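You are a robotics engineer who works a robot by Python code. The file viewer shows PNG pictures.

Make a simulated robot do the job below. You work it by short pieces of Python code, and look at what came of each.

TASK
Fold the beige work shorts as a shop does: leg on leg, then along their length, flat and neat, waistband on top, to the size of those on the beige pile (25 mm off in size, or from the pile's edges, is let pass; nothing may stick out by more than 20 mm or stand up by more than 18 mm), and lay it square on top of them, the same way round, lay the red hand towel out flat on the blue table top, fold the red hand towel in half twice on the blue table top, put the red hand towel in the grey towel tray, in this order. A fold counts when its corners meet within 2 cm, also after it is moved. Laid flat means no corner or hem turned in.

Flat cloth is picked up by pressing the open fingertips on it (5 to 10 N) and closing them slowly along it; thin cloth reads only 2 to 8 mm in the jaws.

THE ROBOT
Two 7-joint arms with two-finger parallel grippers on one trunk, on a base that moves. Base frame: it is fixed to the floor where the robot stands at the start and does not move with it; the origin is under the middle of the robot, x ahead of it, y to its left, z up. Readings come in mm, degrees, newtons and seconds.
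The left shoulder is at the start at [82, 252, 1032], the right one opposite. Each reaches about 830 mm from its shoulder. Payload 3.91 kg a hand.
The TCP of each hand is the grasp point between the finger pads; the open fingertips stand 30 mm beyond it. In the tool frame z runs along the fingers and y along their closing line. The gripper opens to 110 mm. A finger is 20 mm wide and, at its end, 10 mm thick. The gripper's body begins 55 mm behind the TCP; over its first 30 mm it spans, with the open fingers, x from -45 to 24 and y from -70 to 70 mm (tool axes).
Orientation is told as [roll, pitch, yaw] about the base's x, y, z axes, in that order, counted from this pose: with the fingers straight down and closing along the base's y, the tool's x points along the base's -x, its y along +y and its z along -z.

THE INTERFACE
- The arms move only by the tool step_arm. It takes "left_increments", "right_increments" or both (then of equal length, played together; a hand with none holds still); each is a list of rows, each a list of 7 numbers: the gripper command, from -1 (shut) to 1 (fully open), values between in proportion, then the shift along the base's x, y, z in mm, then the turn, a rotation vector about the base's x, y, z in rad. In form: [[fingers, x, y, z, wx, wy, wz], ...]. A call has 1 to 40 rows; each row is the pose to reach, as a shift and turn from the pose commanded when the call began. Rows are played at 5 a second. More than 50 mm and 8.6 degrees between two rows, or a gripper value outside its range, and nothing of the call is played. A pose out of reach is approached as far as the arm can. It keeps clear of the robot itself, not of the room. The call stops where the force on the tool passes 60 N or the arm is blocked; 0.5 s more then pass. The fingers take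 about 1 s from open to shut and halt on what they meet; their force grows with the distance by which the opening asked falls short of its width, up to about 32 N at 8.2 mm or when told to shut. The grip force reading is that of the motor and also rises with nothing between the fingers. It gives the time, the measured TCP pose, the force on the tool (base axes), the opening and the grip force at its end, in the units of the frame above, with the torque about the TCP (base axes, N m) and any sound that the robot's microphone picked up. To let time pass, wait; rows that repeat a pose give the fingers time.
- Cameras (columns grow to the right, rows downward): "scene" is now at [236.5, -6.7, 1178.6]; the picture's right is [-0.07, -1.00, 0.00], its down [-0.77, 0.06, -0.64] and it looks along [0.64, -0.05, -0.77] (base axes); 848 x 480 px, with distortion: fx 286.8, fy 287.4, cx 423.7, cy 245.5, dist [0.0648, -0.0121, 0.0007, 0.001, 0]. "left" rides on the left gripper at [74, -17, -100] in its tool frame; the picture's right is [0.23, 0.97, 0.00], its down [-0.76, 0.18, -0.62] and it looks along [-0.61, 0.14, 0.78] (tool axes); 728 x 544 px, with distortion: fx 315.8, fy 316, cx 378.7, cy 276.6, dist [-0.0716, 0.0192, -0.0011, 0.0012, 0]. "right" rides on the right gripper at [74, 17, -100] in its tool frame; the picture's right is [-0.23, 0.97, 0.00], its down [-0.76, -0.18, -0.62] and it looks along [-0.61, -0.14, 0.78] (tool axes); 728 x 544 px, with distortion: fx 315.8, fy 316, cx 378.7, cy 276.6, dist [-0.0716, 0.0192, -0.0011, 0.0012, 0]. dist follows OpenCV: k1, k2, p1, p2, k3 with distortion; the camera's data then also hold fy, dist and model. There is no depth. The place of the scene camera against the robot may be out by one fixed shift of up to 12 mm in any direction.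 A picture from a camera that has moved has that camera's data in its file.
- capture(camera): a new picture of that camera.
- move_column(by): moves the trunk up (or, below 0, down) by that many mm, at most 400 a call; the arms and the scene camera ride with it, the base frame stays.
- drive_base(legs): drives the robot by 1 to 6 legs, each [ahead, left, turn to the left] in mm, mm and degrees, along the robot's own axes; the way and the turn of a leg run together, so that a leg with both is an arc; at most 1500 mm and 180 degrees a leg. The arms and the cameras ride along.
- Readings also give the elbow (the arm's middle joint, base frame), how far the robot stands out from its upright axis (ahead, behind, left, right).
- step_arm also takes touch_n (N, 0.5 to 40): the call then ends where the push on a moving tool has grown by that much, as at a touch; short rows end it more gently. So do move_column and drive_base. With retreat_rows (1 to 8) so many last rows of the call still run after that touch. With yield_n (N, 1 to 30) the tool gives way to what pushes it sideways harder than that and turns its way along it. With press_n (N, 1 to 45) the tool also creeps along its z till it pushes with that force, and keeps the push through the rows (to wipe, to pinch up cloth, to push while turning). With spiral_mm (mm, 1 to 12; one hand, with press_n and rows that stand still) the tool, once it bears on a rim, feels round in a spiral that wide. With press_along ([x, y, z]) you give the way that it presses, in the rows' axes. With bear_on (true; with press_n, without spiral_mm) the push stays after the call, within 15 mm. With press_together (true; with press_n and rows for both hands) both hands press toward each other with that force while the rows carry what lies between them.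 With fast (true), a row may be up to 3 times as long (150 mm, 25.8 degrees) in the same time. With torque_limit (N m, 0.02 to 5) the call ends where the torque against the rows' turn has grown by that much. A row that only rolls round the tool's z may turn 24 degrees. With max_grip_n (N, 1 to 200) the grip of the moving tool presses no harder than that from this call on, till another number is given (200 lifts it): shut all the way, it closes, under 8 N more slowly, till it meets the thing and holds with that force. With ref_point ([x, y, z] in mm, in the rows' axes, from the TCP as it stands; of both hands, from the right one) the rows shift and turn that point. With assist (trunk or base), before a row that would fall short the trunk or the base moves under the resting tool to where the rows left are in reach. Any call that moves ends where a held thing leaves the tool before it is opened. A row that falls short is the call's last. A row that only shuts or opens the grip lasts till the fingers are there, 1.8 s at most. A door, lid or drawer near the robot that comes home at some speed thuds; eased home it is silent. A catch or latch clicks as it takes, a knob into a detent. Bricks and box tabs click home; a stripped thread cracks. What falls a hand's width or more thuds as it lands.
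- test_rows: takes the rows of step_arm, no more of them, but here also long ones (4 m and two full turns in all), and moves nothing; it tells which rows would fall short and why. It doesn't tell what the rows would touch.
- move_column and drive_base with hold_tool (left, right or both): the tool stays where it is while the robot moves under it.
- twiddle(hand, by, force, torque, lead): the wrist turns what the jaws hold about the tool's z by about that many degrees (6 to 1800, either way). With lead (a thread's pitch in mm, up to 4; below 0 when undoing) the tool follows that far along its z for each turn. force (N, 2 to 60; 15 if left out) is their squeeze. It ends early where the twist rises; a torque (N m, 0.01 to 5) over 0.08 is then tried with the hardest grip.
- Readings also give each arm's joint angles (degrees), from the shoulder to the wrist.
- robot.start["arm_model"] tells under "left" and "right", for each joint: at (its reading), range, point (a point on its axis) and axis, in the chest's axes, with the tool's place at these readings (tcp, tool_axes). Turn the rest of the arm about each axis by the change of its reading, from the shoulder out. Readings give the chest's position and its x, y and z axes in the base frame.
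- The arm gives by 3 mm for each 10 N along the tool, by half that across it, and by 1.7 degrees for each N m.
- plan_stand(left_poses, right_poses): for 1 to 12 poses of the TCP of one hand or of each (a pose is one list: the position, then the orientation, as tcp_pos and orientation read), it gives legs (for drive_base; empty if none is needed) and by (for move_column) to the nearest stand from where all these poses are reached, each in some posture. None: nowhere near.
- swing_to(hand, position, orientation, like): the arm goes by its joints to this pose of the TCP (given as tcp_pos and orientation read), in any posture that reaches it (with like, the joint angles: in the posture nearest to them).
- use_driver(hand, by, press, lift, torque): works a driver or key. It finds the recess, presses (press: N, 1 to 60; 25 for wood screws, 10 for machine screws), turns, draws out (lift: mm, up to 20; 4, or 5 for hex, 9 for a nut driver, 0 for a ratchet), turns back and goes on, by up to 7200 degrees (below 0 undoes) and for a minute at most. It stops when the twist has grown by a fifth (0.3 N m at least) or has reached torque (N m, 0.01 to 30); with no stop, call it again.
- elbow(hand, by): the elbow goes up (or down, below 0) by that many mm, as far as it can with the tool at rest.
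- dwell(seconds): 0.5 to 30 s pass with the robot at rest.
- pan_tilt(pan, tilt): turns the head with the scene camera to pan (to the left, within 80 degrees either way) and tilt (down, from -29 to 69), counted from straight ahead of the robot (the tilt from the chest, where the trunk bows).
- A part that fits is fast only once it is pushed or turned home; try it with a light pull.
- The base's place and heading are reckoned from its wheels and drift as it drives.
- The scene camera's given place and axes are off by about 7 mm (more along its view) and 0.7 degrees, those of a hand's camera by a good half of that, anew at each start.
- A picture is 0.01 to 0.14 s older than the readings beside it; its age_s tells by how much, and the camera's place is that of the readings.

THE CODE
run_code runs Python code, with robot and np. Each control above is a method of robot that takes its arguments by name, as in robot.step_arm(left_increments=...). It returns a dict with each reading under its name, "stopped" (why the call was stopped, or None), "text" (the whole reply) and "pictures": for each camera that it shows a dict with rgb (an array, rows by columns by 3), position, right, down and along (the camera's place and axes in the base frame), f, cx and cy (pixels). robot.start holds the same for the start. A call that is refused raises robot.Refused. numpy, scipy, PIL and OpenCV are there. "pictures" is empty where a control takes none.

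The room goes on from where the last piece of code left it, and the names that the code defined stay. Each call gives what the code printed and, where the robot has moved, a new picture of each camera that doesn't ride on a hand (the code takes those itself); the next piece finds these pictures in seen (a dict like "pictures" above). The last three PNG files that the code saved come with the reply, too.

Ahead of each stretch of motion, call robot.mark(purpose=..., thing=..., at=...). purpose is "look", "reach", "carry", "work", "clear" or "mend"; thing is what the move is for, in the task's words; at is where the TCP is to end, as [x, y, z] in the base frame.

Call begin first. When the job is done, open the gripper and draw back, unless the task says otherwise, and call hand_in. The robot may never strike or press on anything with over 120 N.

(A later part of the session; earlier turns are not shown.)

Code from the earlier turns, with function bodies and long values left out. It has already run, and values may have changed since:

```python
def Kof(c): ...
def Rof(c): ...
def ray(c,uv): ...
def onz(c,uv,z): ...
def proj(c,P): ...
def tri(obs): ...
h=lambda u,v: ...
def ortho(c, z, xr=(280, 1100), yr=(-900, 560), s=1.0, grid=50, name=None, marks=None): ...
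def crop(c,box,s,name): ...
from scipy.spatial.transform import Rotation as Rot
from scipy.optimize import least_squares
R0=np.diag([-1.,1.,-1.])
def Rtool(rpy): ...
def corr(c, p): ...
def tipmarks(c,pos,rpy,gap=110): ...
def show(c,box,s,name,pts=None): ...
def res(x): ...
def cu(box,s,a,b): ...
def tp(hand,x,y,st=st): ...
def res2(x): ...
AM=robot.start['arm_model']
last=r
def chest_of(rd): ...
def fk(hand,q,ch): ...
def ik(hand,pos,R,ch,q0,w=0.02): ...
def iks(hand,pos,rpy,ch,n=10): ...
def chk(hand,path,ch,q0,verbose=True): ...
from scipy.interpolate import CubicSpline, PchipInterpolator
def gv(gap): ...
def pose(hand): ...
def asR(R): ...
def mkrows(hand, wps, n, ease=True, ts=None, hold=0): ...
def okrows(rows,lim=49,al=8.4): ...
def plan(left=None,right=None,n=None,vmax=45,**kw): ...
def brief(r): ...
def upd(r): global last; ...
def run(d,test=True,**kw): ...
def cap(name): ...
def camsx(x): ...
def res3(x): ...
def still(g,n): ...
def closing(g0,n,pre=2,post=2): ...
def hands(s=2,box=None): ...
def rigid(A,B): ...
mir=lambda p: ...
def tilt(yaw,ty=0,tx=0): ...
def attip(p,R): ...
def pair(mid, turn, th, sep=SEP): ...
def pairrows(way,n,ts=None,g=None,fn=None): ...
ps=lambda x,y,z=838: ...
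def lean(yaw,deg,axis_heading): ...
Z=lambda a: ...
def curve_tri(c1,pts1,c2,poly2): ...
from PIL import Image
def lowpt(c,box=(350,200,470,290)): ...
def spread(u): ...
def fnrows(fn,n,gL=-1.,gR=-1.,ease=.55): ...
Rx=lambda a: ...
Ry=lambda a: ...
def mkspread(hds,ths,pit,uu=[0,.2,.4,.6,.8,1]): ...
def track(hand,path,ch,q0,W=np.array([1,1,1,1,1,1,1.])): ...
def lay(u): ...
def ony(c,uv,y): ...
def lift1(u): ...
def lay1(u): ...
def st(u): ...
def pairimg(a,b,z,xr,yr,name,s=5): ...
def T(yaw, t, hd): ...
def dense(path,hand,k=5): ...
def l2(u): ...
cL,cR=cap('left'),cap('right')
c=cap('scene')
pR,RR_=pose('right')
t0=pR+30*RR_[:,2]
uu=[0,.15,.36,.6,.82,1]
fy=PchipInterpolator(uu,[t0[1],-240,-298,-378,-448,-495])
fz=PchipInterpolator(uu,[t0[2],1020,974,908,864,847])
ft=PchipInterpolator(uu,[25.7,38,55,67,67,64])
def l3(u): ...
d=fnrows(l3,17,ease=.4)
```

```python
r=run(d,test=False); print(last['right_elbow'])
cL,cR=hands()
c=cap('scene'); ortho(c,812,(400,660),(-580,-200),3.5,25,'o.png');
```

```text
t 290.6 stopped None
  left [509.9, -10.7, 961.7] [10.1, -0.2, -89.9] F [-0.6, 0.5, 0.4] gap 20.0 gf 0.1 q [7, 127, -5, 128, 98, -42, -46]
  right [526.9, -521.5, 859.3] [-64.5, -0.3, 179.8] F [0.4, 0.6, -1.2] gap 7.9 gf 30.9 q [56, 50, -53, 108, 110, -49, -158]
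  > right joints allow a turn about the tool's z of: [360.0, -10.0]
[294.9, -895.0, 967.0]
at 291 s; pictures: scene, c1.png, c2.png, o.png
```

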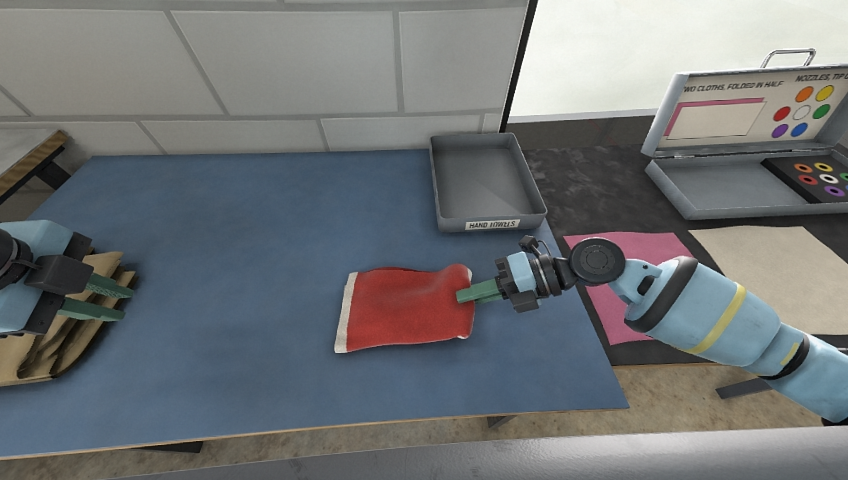

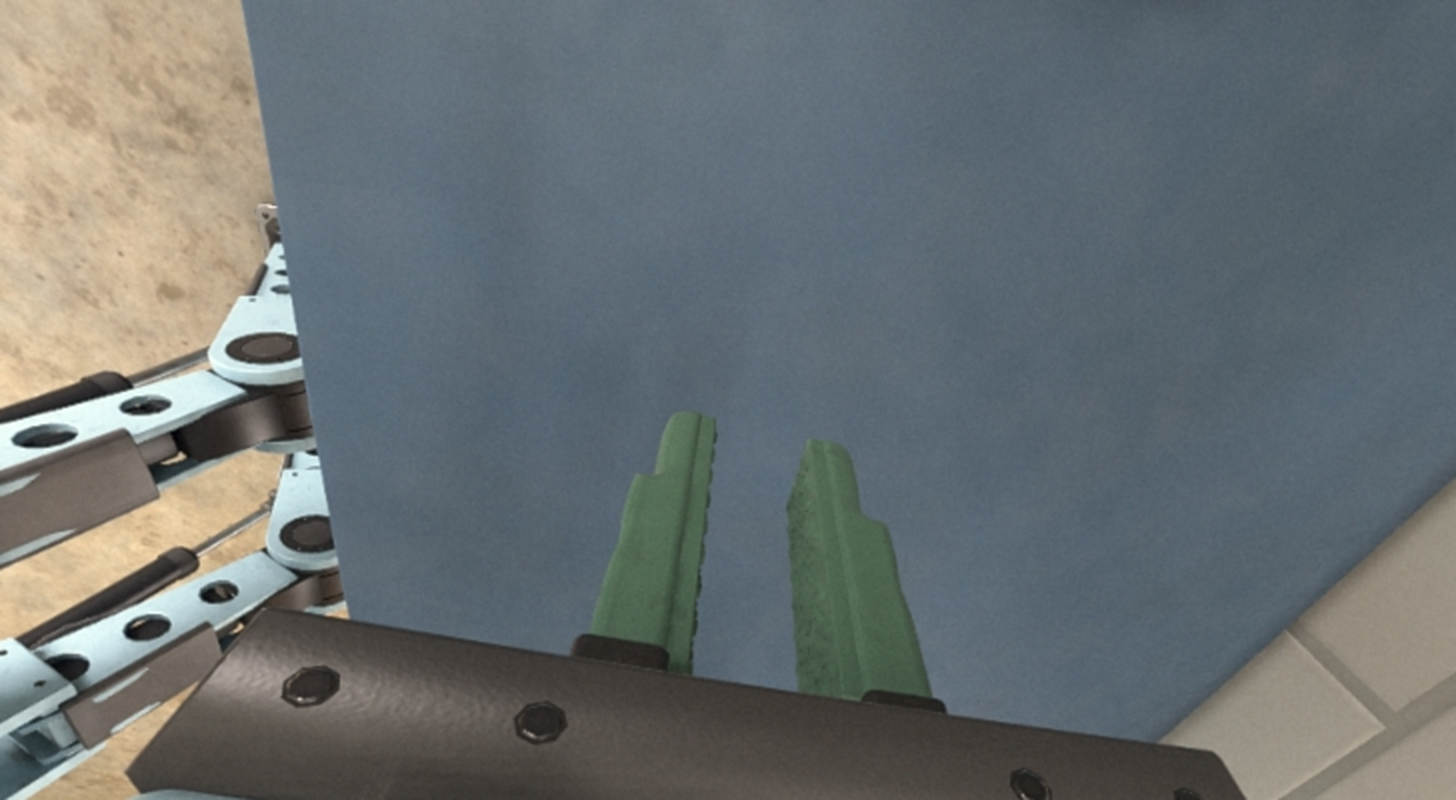

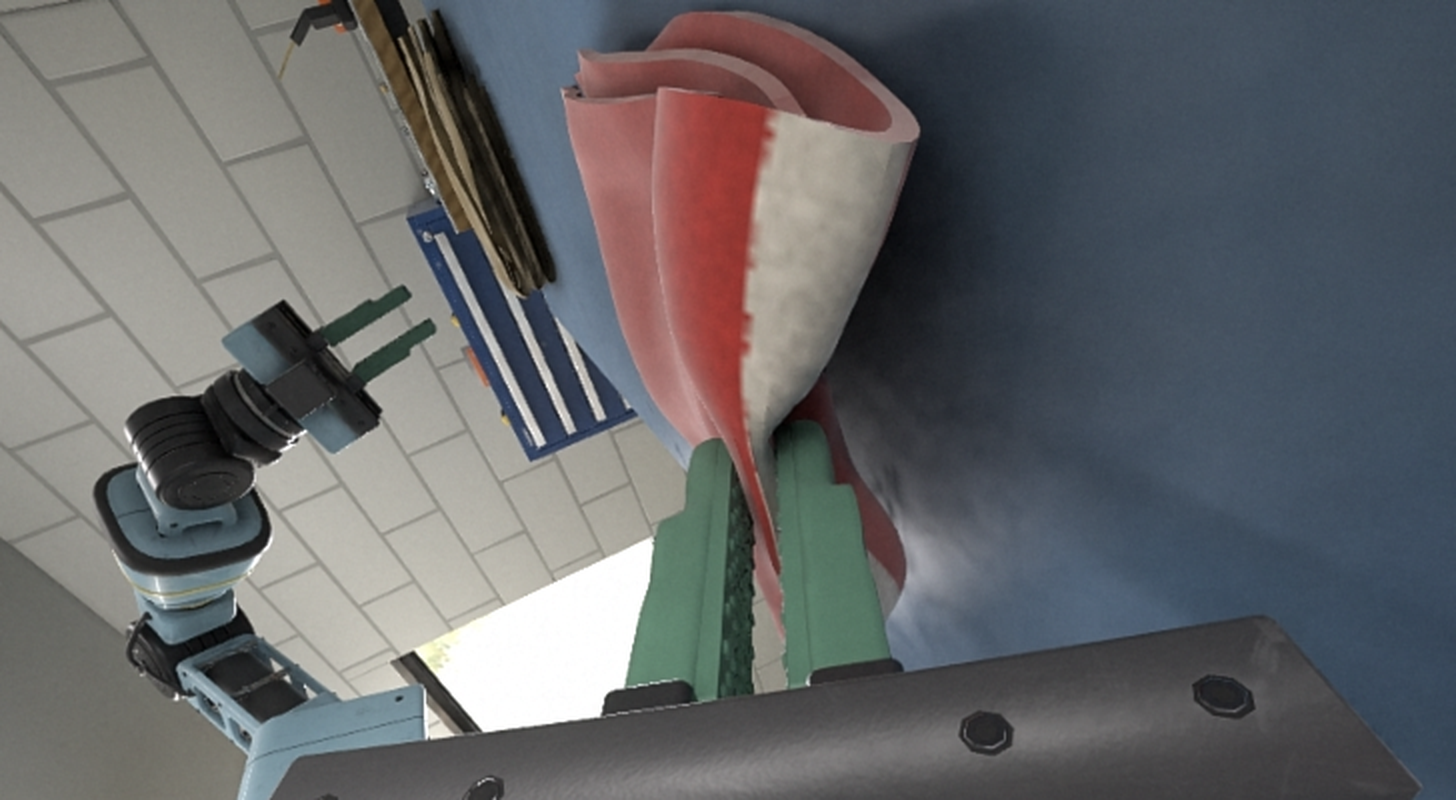

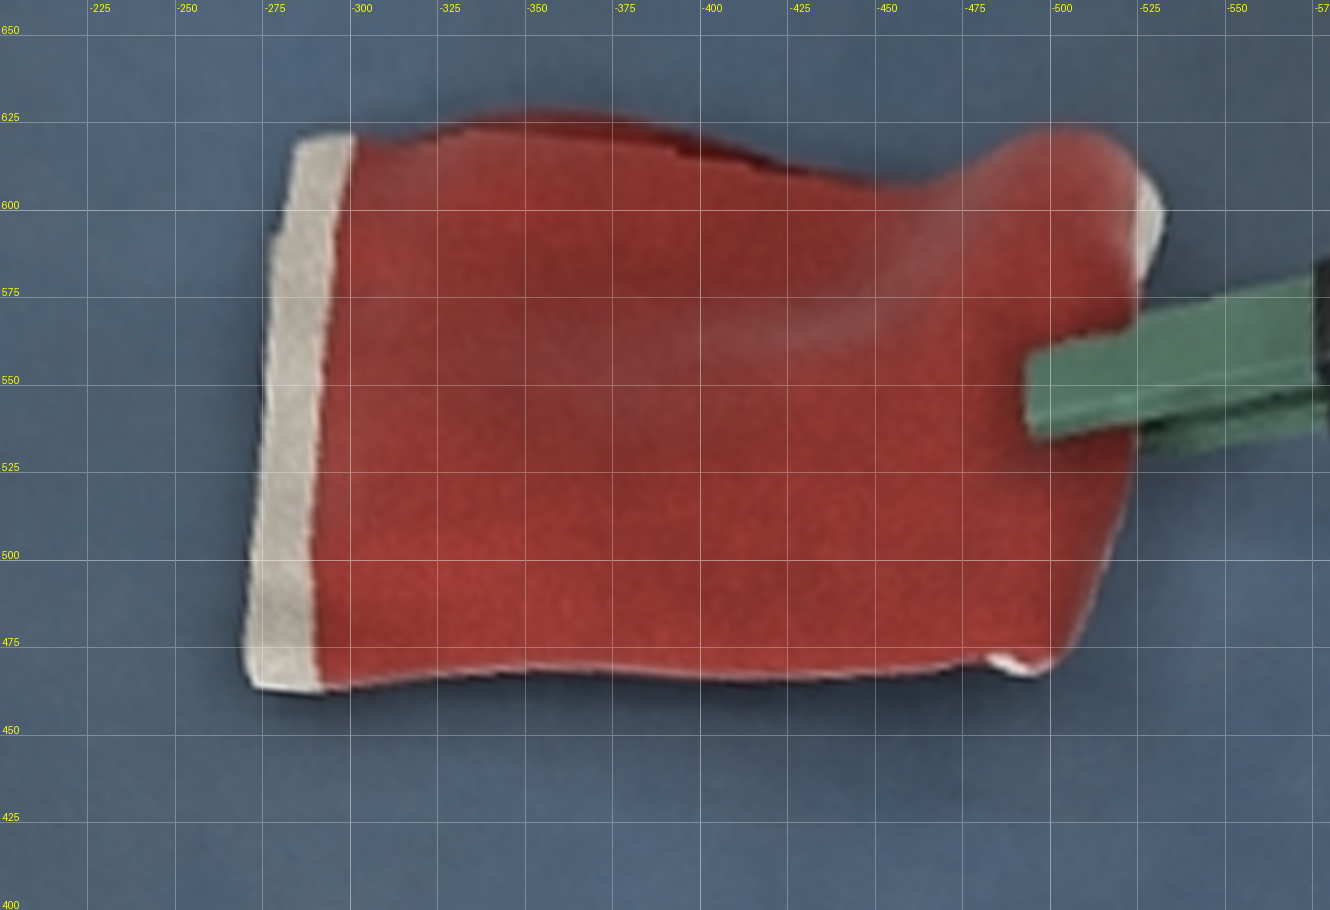

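```python
show(c,(325,255,405,365),10,'s.png'); show(cR,(265,0,375,80),12,'c2.png')
```

```text
at 291 s; pictures: s.png, c2.png
```

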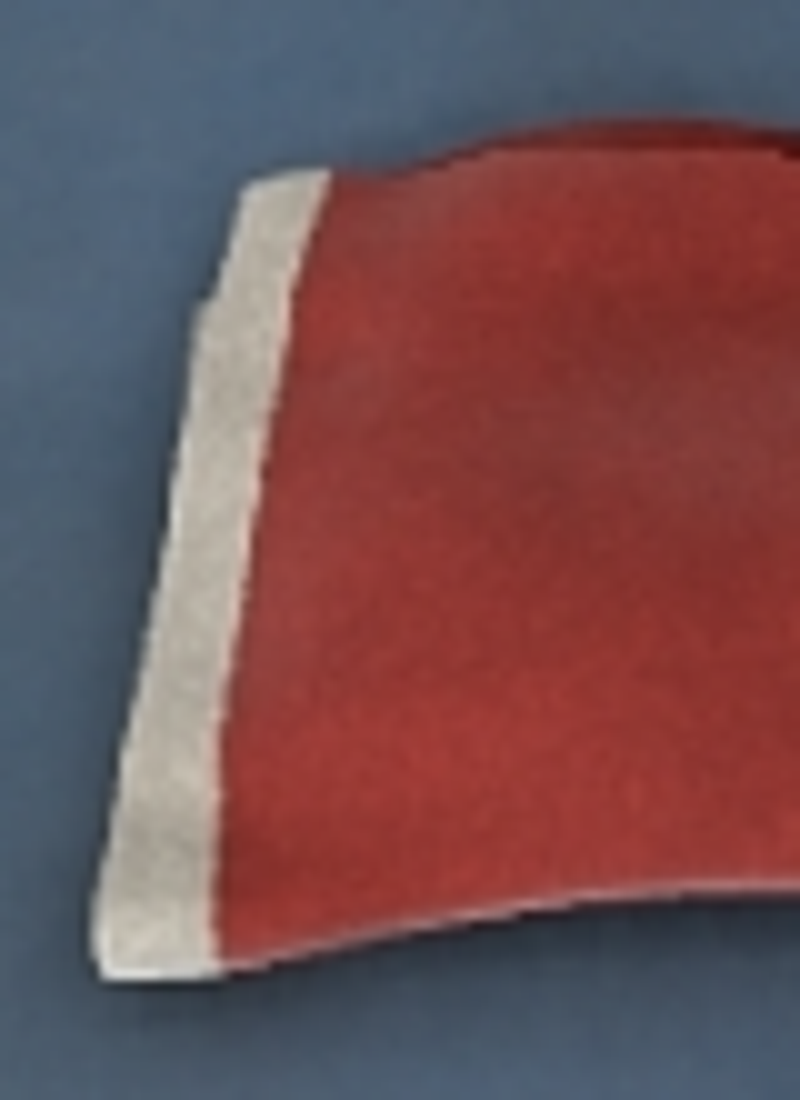

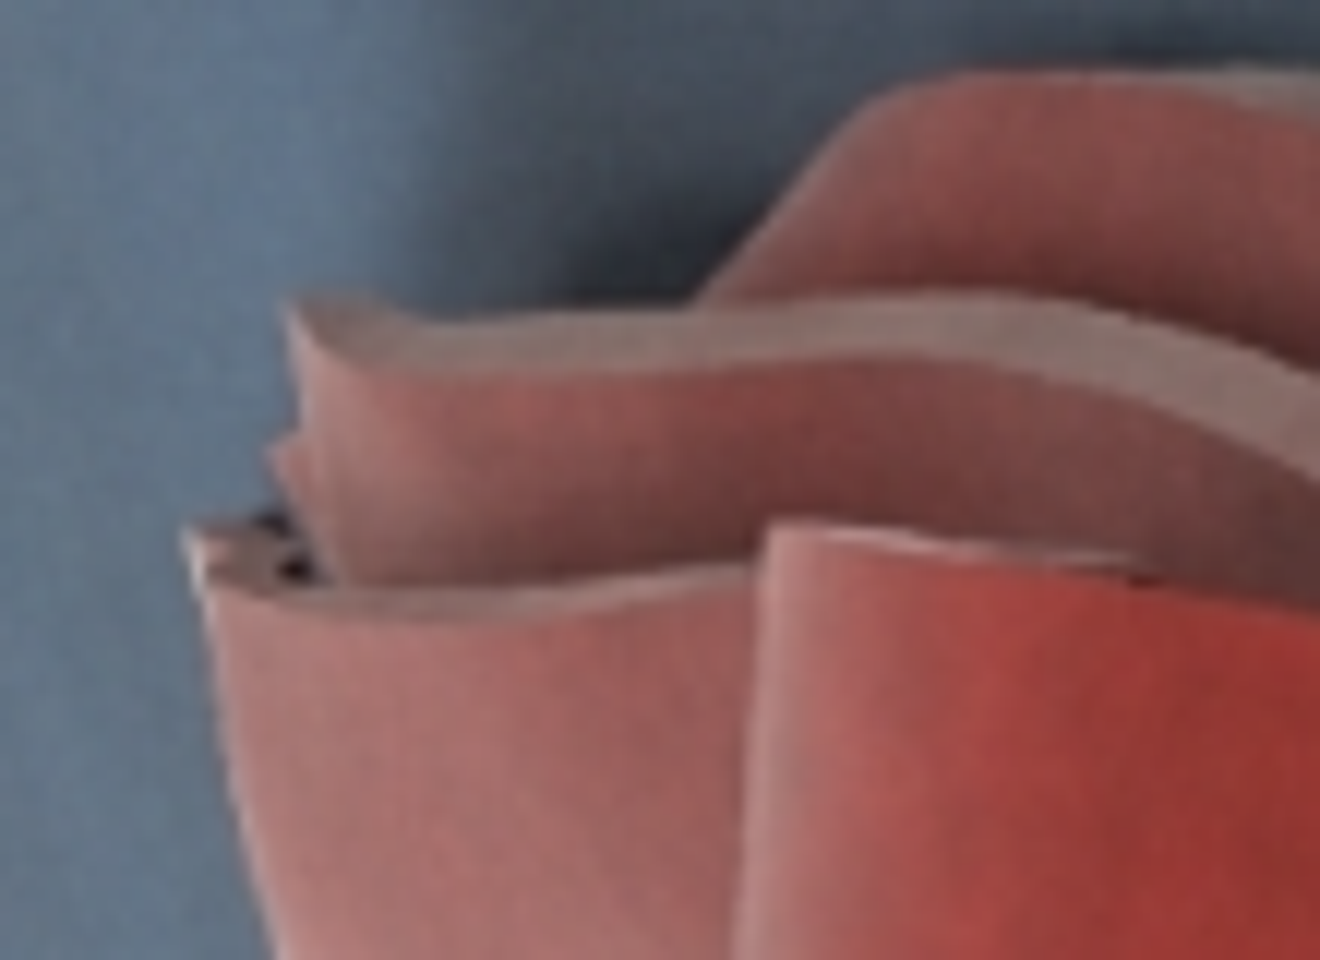

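```python
robot.mark(purpose='look',thing='red hand towel (its four corners)',at=[585,-222,885])
Rv=tilt(-90,0,-32)
d=plan(left=[([545,-110,935],tilt(-90,-4,-16),gv(50)),(attip([585,-238,860],Rv),Rv,gv(70))],n=9)
r=run(d)
cL,cR=hands(); print(cL['position'])
```

```text
t 292.9 stopped None
  left [585.4, -222.8, 885.5] [-0.1, -31.9, -90.1] F [-0.6, 0.5, 0.0] gap 70.0 gf 0.0 q [-44, 135, 41, 108, 131, -32, -62]
  right [527.3, -521.4, 859.1] [-64.6, -0.3, 179.8] F [0.4, 0.6, -1.3] gap 7.9 gf 30.5 q [56, 50, -53, 108, 110, -49, -158]
  > left joints allow a turn about the tool's z of: [120.0, -260.0]
[ 569.  -107.2  929.9]
at 293 s; pictures: scene, c1.png, c2.png
```

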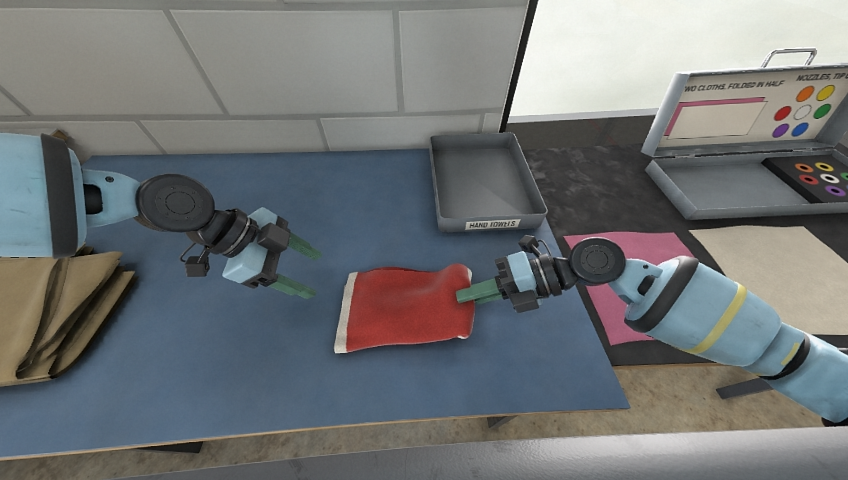

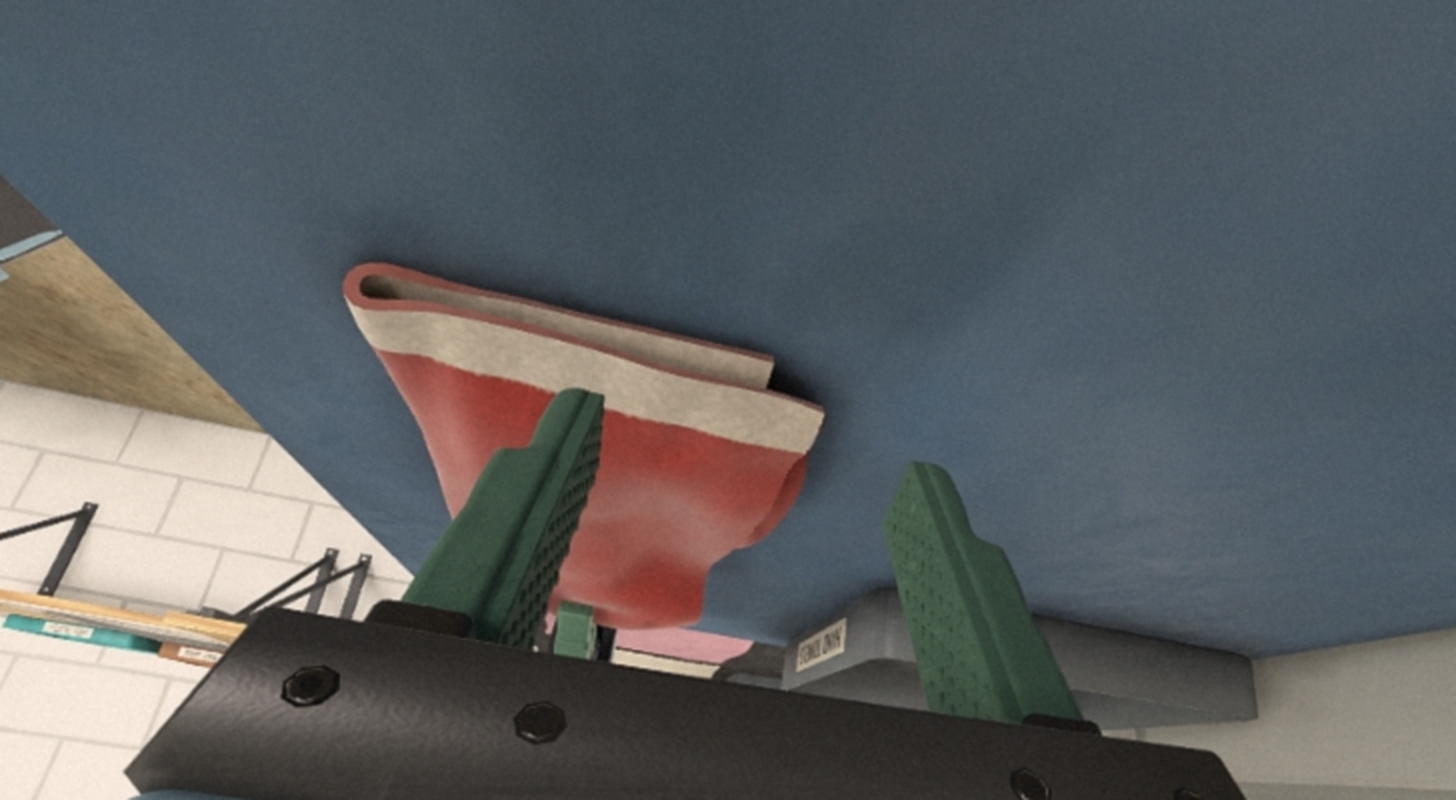

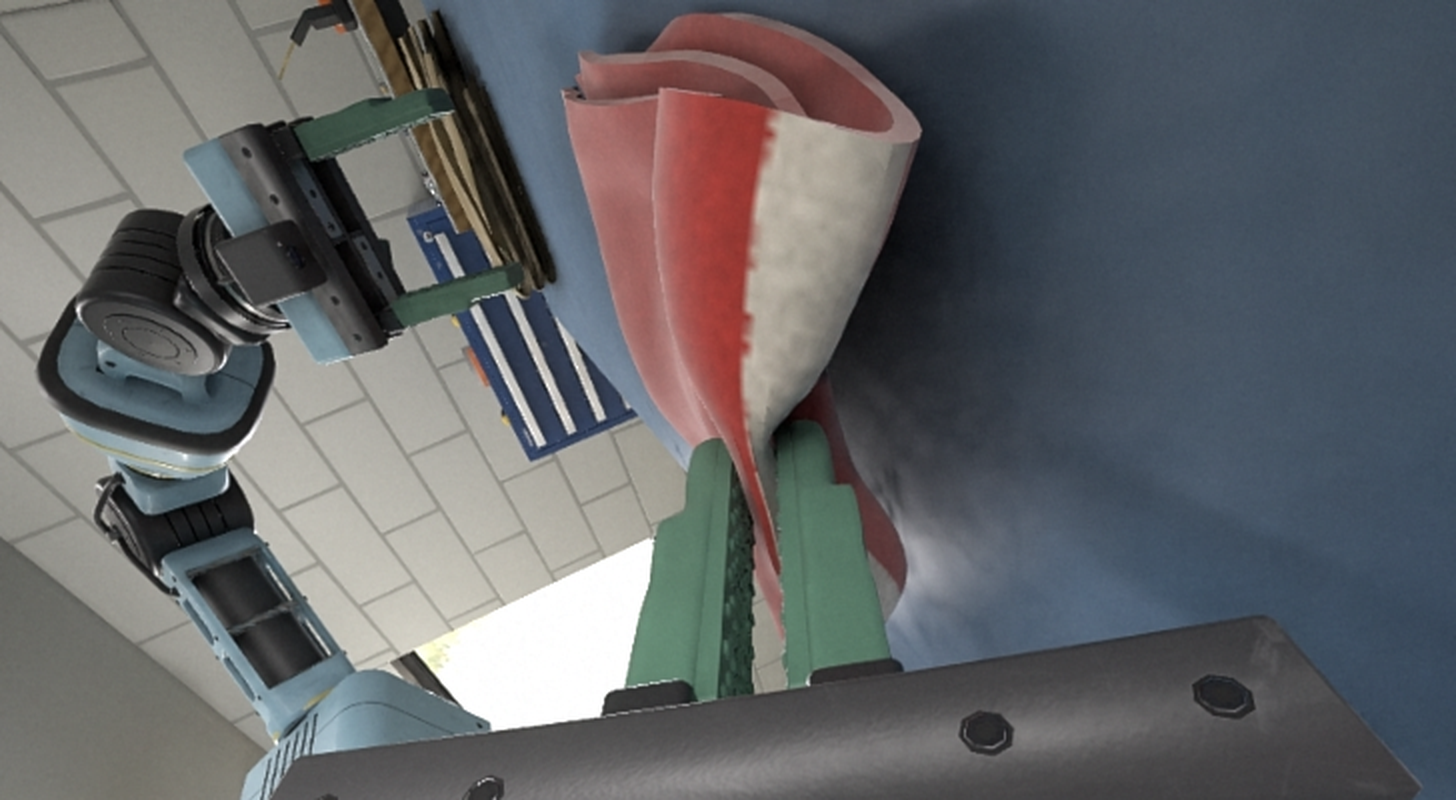

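```python
c=cap('scene')
Bs=(325,255,405,365); Br=(265,0,375,80)
print('outer top',tri([(c,cu(Bs,10,245,187)),(cL,h(823,408))]),tri([(c,cu(Bs,10,245,187)),(cL,h(823,408)),(cR,cu(Br,12,187,530))]))
print('inner top',tri([(c,cu(Bs,10,200,305)),(cL,h(773,358))]))
print('crease',tri([(c,cu(Bs,10,100,975)),(cL,h(345,290))]))
for nm,p in [('a',(290,305)),('b',(270,450)),('c',(187,530)),('d',(900,85)),('e',(700,300))]:
    o,dv=ray(cR,cu(Br,12,*p)); print(nm,[ (o+dv*(y-o[1])/dv[1]).round(0) for y in (-280,-310,-340,-370,-400)])
print(cR['position'])
show(cL,(160,115,440,330),5,'c1.png')
```

```text
outer top (array([ 614.1, -284.9,  811.4]), [4.1, 4.1]) (array([ 613.8, -283.3,  816.1]), [3.5, 6.5, 4.9])
inner top (array([ 593.3, -275.5,  803. ]), [3.6, 3.6])
crease (array([ 463. , -271.8,  812.7]), [1.6, 1.6])
a [array([ 627., -280.,  807.]), array([ 625., -310.,  815.]), array([ 623., -340.,  822.]), array([ 620., -370.,  829.]), array([ 618., -400.,  836.])]
b [array([ 619., -280.,  812.]), array([ 618., -310.,  819.]), array([ 616., -340.,  825.]), array([ 615., -370.,  832.]), array([ 613., -400.,  839.])]
c [array([ 616., -280.,  820.]), array([ 615., -310.,  826.]), array([ 614., -340.,  832.]), array([ 612., -370.,  838.]), array([ 611., -400.,  844.])]
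d [array([ 630., -280.,  758.]), array([ 627., -310.,  770.]), array([ 625., -340.,  781.]), array([ 622., -370.,  793.]), array([ 620., -400.,  804.])]
e [array([ 621., -280.,  778.]), array([ 619., -310.,  787.]), array([ 617., -340.,  797.]), array([ 616., -370.,  807.]), array([ 614., -400.,  817.])]
[ 602.4 -615.2  886. ]
at 293 s; pictures: c1.png
```

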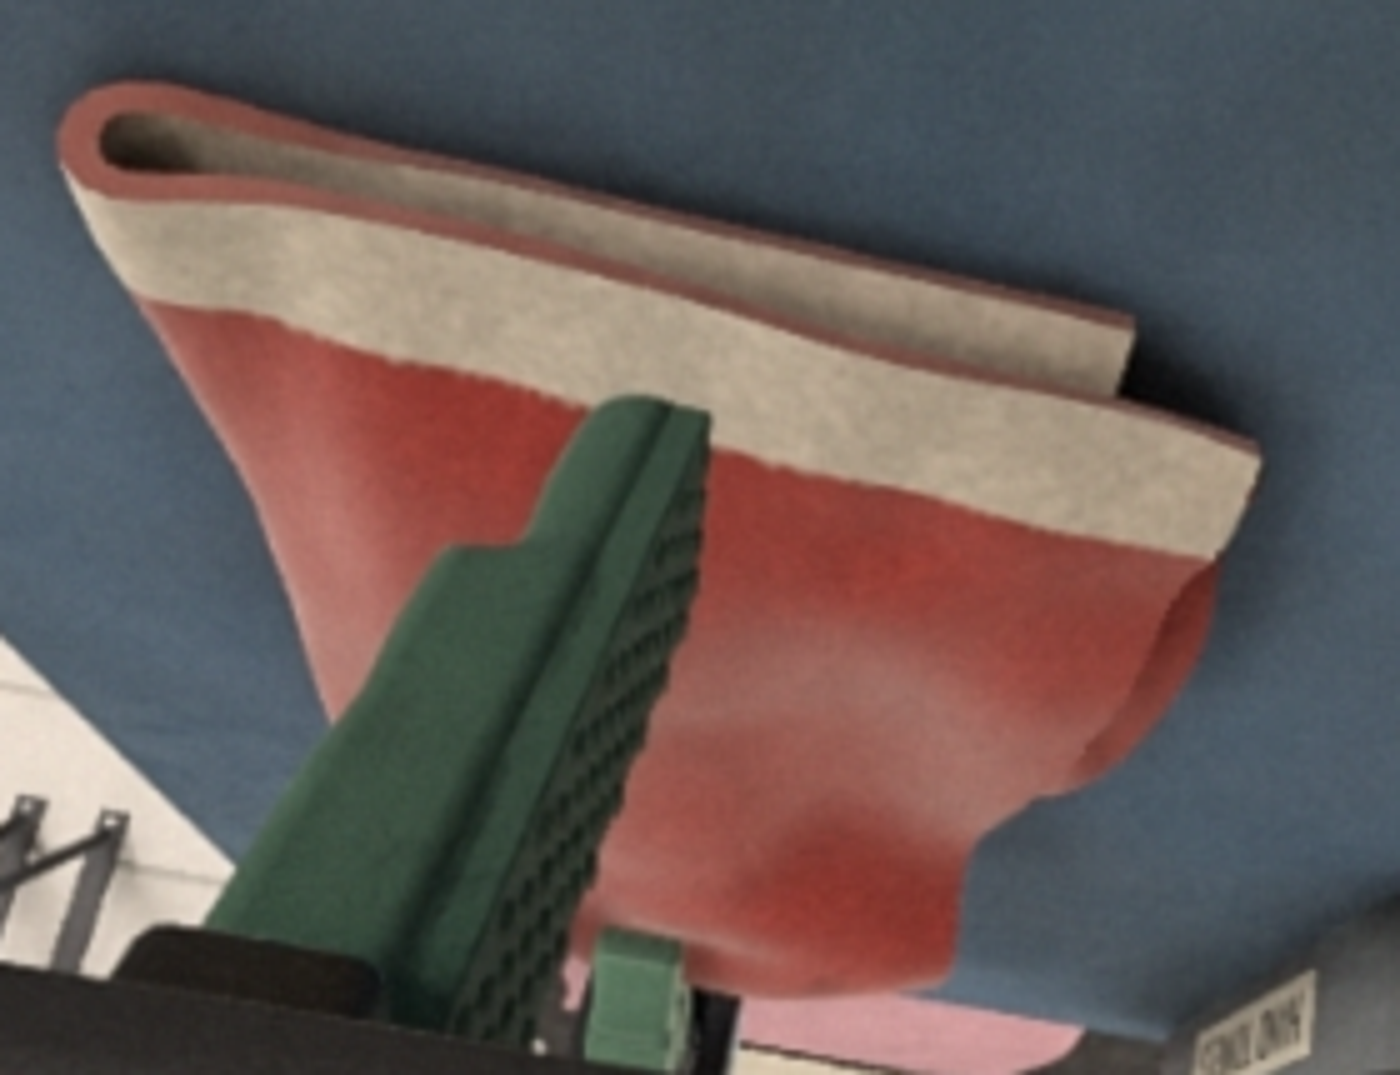

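```python
robot.mark(purpose='look',thing='red hand towel (its four corners, from the open side)',at=[720,-290,850])
d=plan(left=[([660,-245,878],tilt(-128,0,-14),gv(90)),([720,-290,850],tilt(-172,0,0),gv(105))],n=15)
r=run(d)
cL=cap('left'); print(cL['position'])
Image.fromarray(cL['rgb']).rotate(180).resize((1456,1088),Image.LANCZOS).save('c1.png')
```

```text
TEST: left hand would fall short: row 9, 10, 11, 12, 13, 14, 15 (row 9: joint 1, 2 at its end (1 is at the shoulder); short by 8.0 mm and 4.0 degrees; another posture of the arm reaches the last pose; with assist the robot looks for a place from which the rows are in reach)
Traceback (most recent call last):
  File "code118", line 3, in <module>
    r=run(d)
  File "code12", line 48, in run
    if 'fall short' in t and 'no row' not in t.lower(): print('TEST:',t); raise Exception('would fall short')
                                                                          ^^^^^^^^^^^^^^^^^^^^^^^^^^^^^^^^^^^
Exception: would fall short
at 293 s; pictures: scene
```

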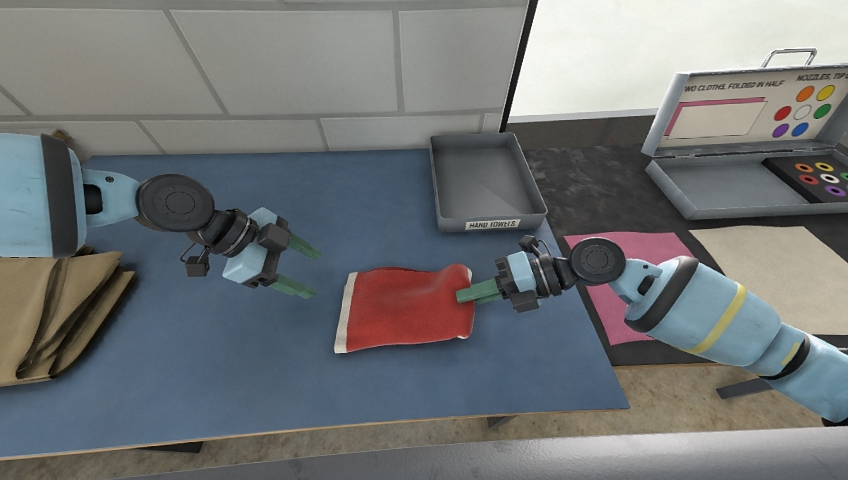

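```python
ch=chest_of(last); print(last['left_elbow'],last['left_joint angles'])
pL,RL_=pose('left')
for q0 in ([-44,135,41,108,131,-32,-62],[0,110,0,108,120,-32,-62],[40,85,-40,108,110,-32,-62],[70,60,-60,108,90,-50,-50],[85,35,-70,100,70,-70,-30]):
    Q=track('left',[(pL,RL_)],ch,q0)[0]; print(Q.round(0),fk('left',Q,ch)[2][3].round(0))
tp=([715,-280,850],tilt(-170))
for q0 in ([40,85,-40,108,110,-32,30],[70,60,-60,90,90,-50,50],[85,35,-70,70,70,-70,60]):
    Q=track('left',[(np.array(tp[0],float),tp[1])],ch,q0)[0]; print('target',Q.round(0),fk('left',Q,ch)[2][3].round(0),np.linalg.norm(fk('left',Q,ch)[0]-tp[0]).round(1))
```

```text
[419.0, 65.9, 1226.0] [-44.3, 135.0, 40.8, 107.5, 131.0, -31.6, -61.7]
[-44. 135.  41. 108. 131. -32. -62.] [ 419.   66. 1226.]
[-41. 138.  35. 108. 139. -29. -68.] [ 425.   53. 1243.]
[ 74.  51. -57. 108.  89. -73. -43.] [ 363.   90. 1023.]
[ 80.  53. -64. 108.  91. -69. -43.] [ 368.   96. 1042.]
[ 79.  53. -63. 108.  91. -70. -43.] [ 367.   95. 1039.]
target [ 121.   12. -147.   52.  164.  -53.  172.] [ 505. -105. 1171.] 38.7
target [ 121.   12. -147.   52.  164.  -54.  172.] [ 505. -106. 1170.] 38.8
target [  71.  -23.   21.   69.  -29. -109.  172.] [ 417. -276.  965.] 23.5
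at 293 s; pictures: none, as the robot has not moved
```

```python
for tp in [([715,-280,850],tilt(-170)),([690,-250,850],tilt(-155,0,-12)),([700,-240,852],Z(-62)@tilt(-90,0,-18))]:
  for q0 in ([70,60,-60,90,90,-50,-120],[85,35,-70,70,70,-70,-120]):
    Q=track('left',[(np.array(tp[0],float),tp[1])],ch,q0)[0]; print('target',Q.round(0),fk('left',Q,ch)[2][3].round(0),np.linalg.norm(fk('left',Q,ch)[0]-tp[0]).round(1))
```

```text
target [  98.   20.  -81.   67.   74.  -86. -123.] [ 487.  -74. 1067.] 0.1
target [  95.   19.  -77.   67.   71.  -89. -123.] [ 484.  -76. 1057.] 0.0
target [  92.   31.  -74.   79.   79.  -81. -110.] [ 457.   -9. 1049.] 0.1
target [  89.   31.  -70.   79.   76.  -83. -110.] [ 454.  -12. 1039.] 0.0
target [  96.   21.  -75.   56.   87.  -95. -118.] [ 482.  -64. 1062.] 0.2
target [  94.   20.  -70.   56.   83.  -97. -118.] [ 480.  -67. 1052.] 0.1
at 293 s; pictures: none, as the robot has not moved
```

```python
r=upd(robot.elbow(hand='left',by=-150)); print(last['left_elbow'])
d=plan(left=[([655,-240,878],tilt(-125,0,-18),gv(90)),([712,-268,850],tilt(-166,0,-4),gv(105))],n=15)
r=run(d)
cL=cap('left'); print(cL['position'])
Image.fromarray(cL['rgb']).rotate(180).resize((1456,1088),Image.LANCZOS).save('c1.png')
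```

```text
t 294.4 stopped None
  left [585.4, -221.9, 885.8] [0.1, -31.9, -90.1] F [-0.5, 0.6, 0.0] gap 70.0 gf 0.1 q [-66, 125, 71, 108, 108, -47, -48]
  right [527.2, -521.0, 859.5] [-64.4, 0.0, 179.8] F [0.4, 0.7, -1.2] gap 7.9 gf 30.5 q [56, 50, -54, 108, 110, -49, -158]
  > left hand out of reach, approached as far as the arm can: row 1
[394.9, 99.9, 1146.0]
TEST: left hand would fall short: row 10, 11, 12, 13, 14, 15 (row 10: joint 1, 2 at its end (1 is at the shoulder); short by 8.0 mm and 4.0 degrees; another posture of the arm reaches the last pose; with assist the robot looks for a place from which the rows are in reach)
Traceback (most recent call last):
  File "code121", line 3, in <module>
    r=run(d)
  File "code12", line 48, in run
    if 'fall short' in t and 'no row' not in t.lower(): print('TEST:',t); raise Exception('would fall short')
                                                                          ^^^^^^^^^^^^^^^^^^^^^^^^^^^^^^^^^^^
Exception: would fall short
at 294 s; pictures: scene
```

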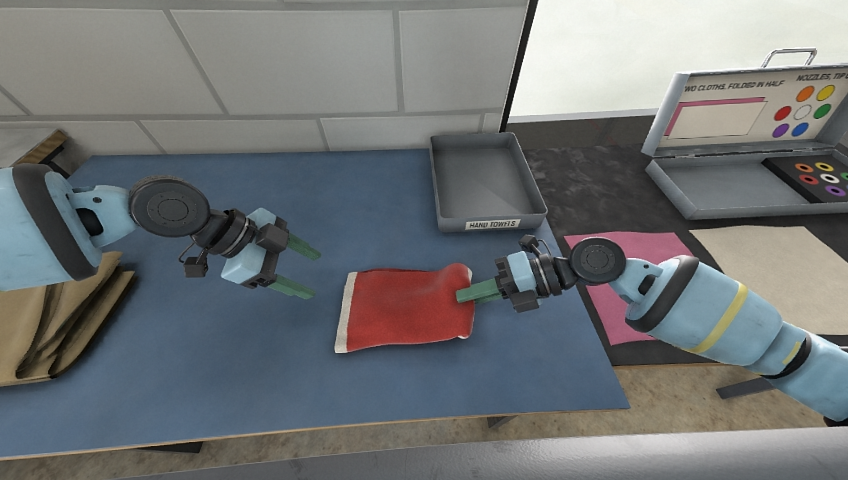

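```python
ch=chest_of(last); q0=np.array(last['left_joint angles'])
Rt=tilt(-150,0,-8); pt=np.array([695,-235,915.])
q1=track('left',[(pt,Rt)],ch,[92,30,-72,76,78,-84,-105])[0]; print(q1.round(0))
for s in np.linspace(0,1,9):
    p,R,pts=fk('left',q0+(q1-q0)*s,ch); print(round(s,2),(p+30*R[:,2]).round(0),R[:,2].round(2),'elb',pts[3].round(0))
```

```text
[  97.   32.  -71.   81.   79.  -91. -103.]
0.0 [ 586. -238.  861.] [ 0.  -0.5 -0.8] elb [ 394.  101. 1146.]
0.12 [620. -71. 886.] [ 0.2 -0.3 -0.9] elb [ 332.  142. 1193.]
0.25 [602.  61. 902.] [ 0.2 -0.2 -1. ] elb [ 262.  170. 1194.]
0.38 [565. 126. 880.] [ 0.2 -0.2 -1. ] elb [ 211.  182. 1152.]
0.5 [550. 116. 830.] [ 0.2 -0.3 -0.9] elb [ 200.  175. 1087.]
0.62 [571.  43. 790.] [ 0.1 -0.4 -0.9] elb [ 236.  151. 1026.]
0.75 [615. -63. 786.] [ 0.  -0.5 -0.9] elb [308. 110. 996.]
0.88 [ 659. -166.  821.] [-0.  -0.4 -0.9] elb [ 393.   57. 1013.]
1.0 [ 695. -239.  885.] [ 0.  -0.1 -1. ] elb [ 464.   -5. 1077.]
at 294 s; pictures: none, as the robot has not moved
```

```python
def selfmotion(hand,pos,R,q0,ch,dz=-12,n=40):
    rg=np.array(AM[hand]['range']); q=np.array(q0,float); out=[]
    for i in range(n):
        ez=fk(hand,q,ch)[2][3][2]+dz; qp=q.copy()
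        def f(q):
            p,Rq,pts=fk(hand,q,ch)
            return np.concatenate([p-pos,200*Rot.from_matrix(Rq@R.T).as_rotvec(),[0.3*(pts[3][2]-ez)],0.02*(q-qp)])
        q=least_squares(f,np.clip(q,rg[:,0]+.5,rg[:,1]-.5),bounds=(rg[:,0],rg[:,1])).x; out.append(np.r_[q,fk(hand,q,ch)[2][3]])
    return np.array(out)
for pos,R in [([560,-80,930],tilt(-90,-8,-15)),([520,-20,950],tilt(-90,-10,-8)),([490,10,960],tilt(-90,-12))]:
    Q=track('left',dense([(pos,R)],'left',10),ch,last['left_joint angles'])[-1]
    print(pos,Q.round(0)); print(selfmotion('left',np.array(pos,float),R,Q,ch,n=18)[2::3].round(0))
```

```text
[560, -80, 930] [-51. 106.  65. 118.  94. -62. -47.]
[[ -66.  105.   83.  118.   91.  -67.  -47.  295.  161. 1152.]
 [ -66.  105.   83.  118.   91.  -67.  -47.  295.  161. 1152.]
 [ -66.  105.   83.  118.   91.  -67.  -47.  295.  161. 1152.]
 [ -66.  105.   83.  118.   91.  -67.  -47.  295.  161. 1152.]
 [ -66.  105.   83.  118.   91.  -67.  -47.  295.  161. 1152.]
 [ -66.  105.   83.  118.   91.  -67.  -47.  295.  161. 1152.]]
[520, -20, 950] [-47.  94.  67. 125.  88. -72. -50.]
[[ -66.   94.   87.  125.   87.  -74.  -50.  232.  179. 1155.]
 [ -66.   94.   87.  125.   87.  -74.  -50.  232.  179. 1155.]
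 [ -66.   94.   87.  125.   87.  -74.  -50.  232.  179. 1155.]
 [ -66.   94.   87.  125.   87.  -74.  -50.  232.  179. 1155.]
 [ -66.   94.   87.  125.   87.  -74.  -50.  232.  179. 1155.]
 [ -66.   94.   87.  125.   87.  -74.  -50.  232.  179. 1155.]]
[490, 10, 960] [-45.  87.  68. 131.  80. -80. -50.]
[[   4.   82.   22.  131.   78.  -87.  -51.  195.  180. 1115.]
 [  15.   76.   15.  131.   75.  -94.  -53.  197.  174. 1079.]
 [  21.   69.   14.  131.   72. -101.  -55.  202.  162. 1043.]
 [  25.   62.   14.  131.   69. -108.  -57.  210.  146. 1007.]
 [  28.   55.   15.  131.   65. -115.  -61.  220.  126.  975.]
 [  28.   55.   15.  131.   64. -115.  -61.  219.  124.  973.]]
at 294 s; pictures: none, as the robot has not moved
```

```python
robot.mark(purpose='mend',thing='left arm posture (shoulder at its limit)',at=[480,20,965])
d=plan(left=[([540,-120,935],tilt(-90,-6,-18),gv(70)),([480,20,965],tilt(-90,-14),gv(70))],n=10)
r=run(d); print(last['left_elbow'])
r=upd(robot.elbow(hand='left',by=float(1075-last['left_elbow'][2]))); print(last['left_elbow'])
```

```text
t 296.9 stopped None
  left [479.6, 20.4, 964.6] [13.8, -0.2, -90.2] F [-0.3, 0.6, 0.4] gap 70.0 gf 0.0 q [-29, 82, 55, 133, 79, -82, -53]
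  right [527.0, -521.0, 859.2] [-64.4, -0.1, 179.8] F [0.2, 0.3, -1.1] gap 7.9 gf 31.0 q [56, 50, -54, 108, 110, -49, -158]
  > left joints allow a turn about the tool's z of: [120.0, -220.0]
[172.1, 182.0, 1131.0]
t 298.6 stopped None
  left [479.7, 20.2, 965.0] [13.8, -0.2, -90.0] F [-1.0, 0.9, 0.2] gap 70.0 gf 0.0 q [3, 74, 29, 133, 75, -93, -55]
  right [527.2, -521.0, 859.3] [-64.4, -0.1, 179.8] F [0.1, 0.3, -1.2] gap 7.9 gf 30.2 q [56, 50, -54, 108, 110, -49, -158]
[176.0, 172.9, 1076.2]
at 299 s; pictures: scene
```

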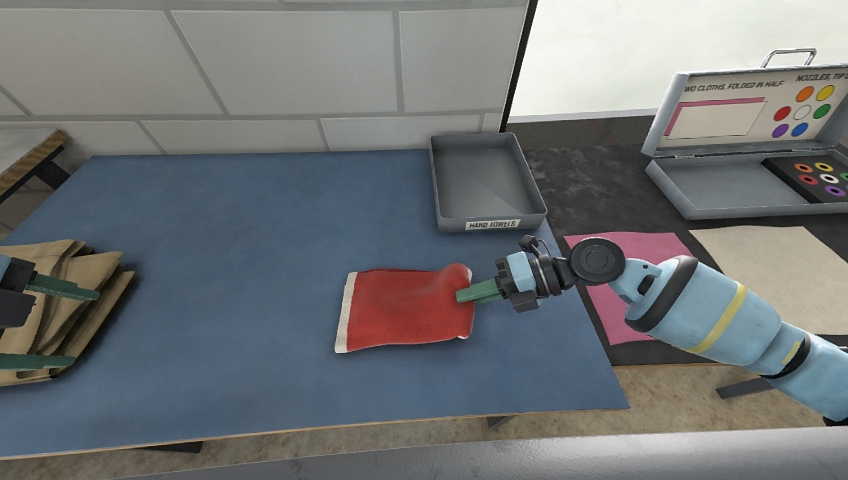

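```python
robot.mark(purpose='look',thing='red hand towel (its four corners, from the open side)',at=[712,-268,850])
d=plan(left=[([590,-110,925],tilt(-120,-8,-4),gv(90)),([712,-268,850],tilt(-166,0,-4),gv(105))],n=14)
r=run(d)
cL=cap('left'); print(cL['position'])
Image.fromarray(cL['rgb']).rotate(180).resize((1456,1088),Image.LANCZOS).save('c1.png')
```

```text
TEST: left hand would fall short: row 12, 13, 14 (row 12: joint 1, 2 at its end (1 is at the shoulder); short by 24.0 mm and 5.0 degrees; another posture of the arm reaches the last pose; with assist the robot looks for a place from which the rows are in reach)
Traceback (most recent call last):
  File "code125", line 3, in <module>
    r=run(d)
  File "code12", line 48, in run
    if 'fall short' in t and 'no row' not in t.lower(): print('TEST:',t); raise Exception('would fall short')
                                                                          ^^^^^^^^^^^^^^^^^^^^^^^^^^^^^^^^^^^
Exception: would fall short
at 299 s; pictures: scene
```

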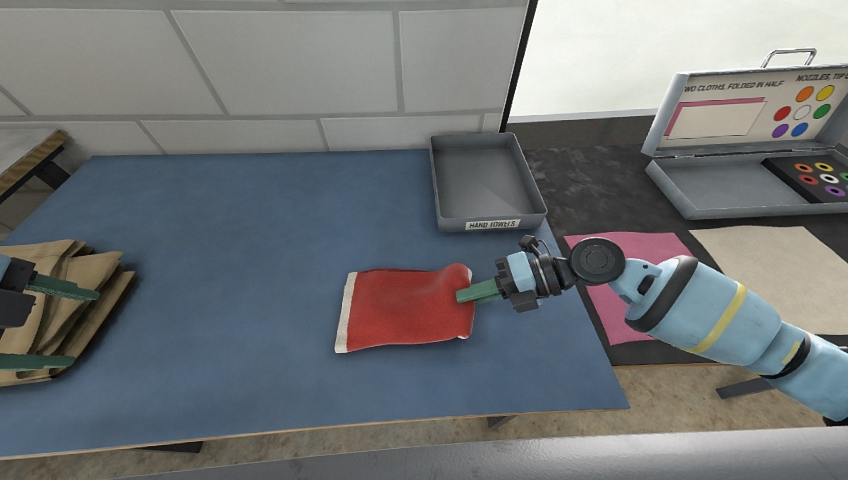

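```python
ch=chest_of(last); q0=np.array(last['left_joint angles'])
Rt=tilt(-150,0,-6); pt=np.array([690,-235,940.])
q1=track('left',[(pt,Rt)],ch,[92,30,-72,76,78,-84,-105])[0]; print(q1.round(0))
for s in np.linspace(0,1,9):
    p,R,pts=fk('left',q0+(q1-q0)*s,ch); print(round(s,2),(p+30*R[:,2]).round(0),R[:,2].round(2),'elb',pts[3].round(0))
rpy=Rot.from_matrix(Rt@R0.T).as_euler('xyz',degrees=True); print(rpy,np.abs(Rtool(rpy)-Rt).max())
```

```text
[ 100.   32.  -71.   83.   80.  -94. -101.]
0.0 [487.  20. 936.] [ 0.2 -0.  -1. ] elb [ 176.  173. 1076.]
0.12 [504.  10. 910.] [ 0.2 -0.1 -1. ] elb [ 190.  162. 1042.]
0.25 [527. -15. 887.] [ 0.2 -0.2 -1. ] elb [ 216.  147. 1013.]
0.38 [555. -53. 870.] [ 0.1 -0.3 -0.9] elb [254. 128. 992.]
0.5 [583. -99. 862.] [ 0.1 -0.4 -0.9] elb [298. 106. 984.]
0.62 [ 611. -147.  863.] [ 0.  -0.4 -0.9] elb [346.  81. 990.]
0.75 [ 637. -189.  871.] [-0.  -0.3 -0.9] elb [ 393.   53. 1010.]
0.88 [ 662. -221.  887.] [-0.  -0.2 -1. ] elb [ 435.   24. 1044.]
1.0 [ 690. -238.  910.] [-0.  -0.1 -1. ] elb [ 467.   -5. 1091.]
[   5.2   -3.  -150.1] 3.885780586188048e-16
at 299 s; pictures: none, as the robot has not moved
```

```python
r=upd(robot.swing_to(hand='left',position=list(map(float,pt)),orientation=list(map(float,rpy)),like=list(map(float,q1))))
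d=plan(left=[([712,-268,850],tilt(-166,0,-4),gv(105))],n=6)
r=run(d)
cL=cap('left'); print(cL['position'])
Image.fromarray(cL['rgb']).rotate(180).resize((1456,1088),Image.LANCZOS).save('c1.png')
```

```text
t 303.0 stopped None
  left [690.1, -234.9, 939.8] [5.2, -3.1, -149.9] F [-0.8, 0.5, 0.3] gap 70.0 gf 0.1 q [98, 32, -69, 82, 78, -95, -101]
  right [527.2, -521.0, 859.3] [-64.4, -0.1, 179.8] F [0.2, 0.4, -1.4] gap 7.9 gf 30.7 q [56, 50, -54, 108, 110, -49, -158]
t 304.5 stopped None
  left [712.3, -268.0, 850.2] [3.6, -1.0, -166.3] F [-0.4, 0.5, 0.9] gap 104.9 gf 0.0 q [94, 22, -74, 69, 72, -87, -121]
  right [527.3, -521.0, 859.4] [-64.4, -0.1, 179.8] F [0.2, 0.5, -1.3] gap 7.9 gf 31.0 q [56, 50, -54, 108, 110, -49, -158]
  > left joints allow a turn about the tool's z of: [50.0, -330.0]
[ 780.2 -226.8  946. ]
at 305 s; pictures: scene, c1.png
```

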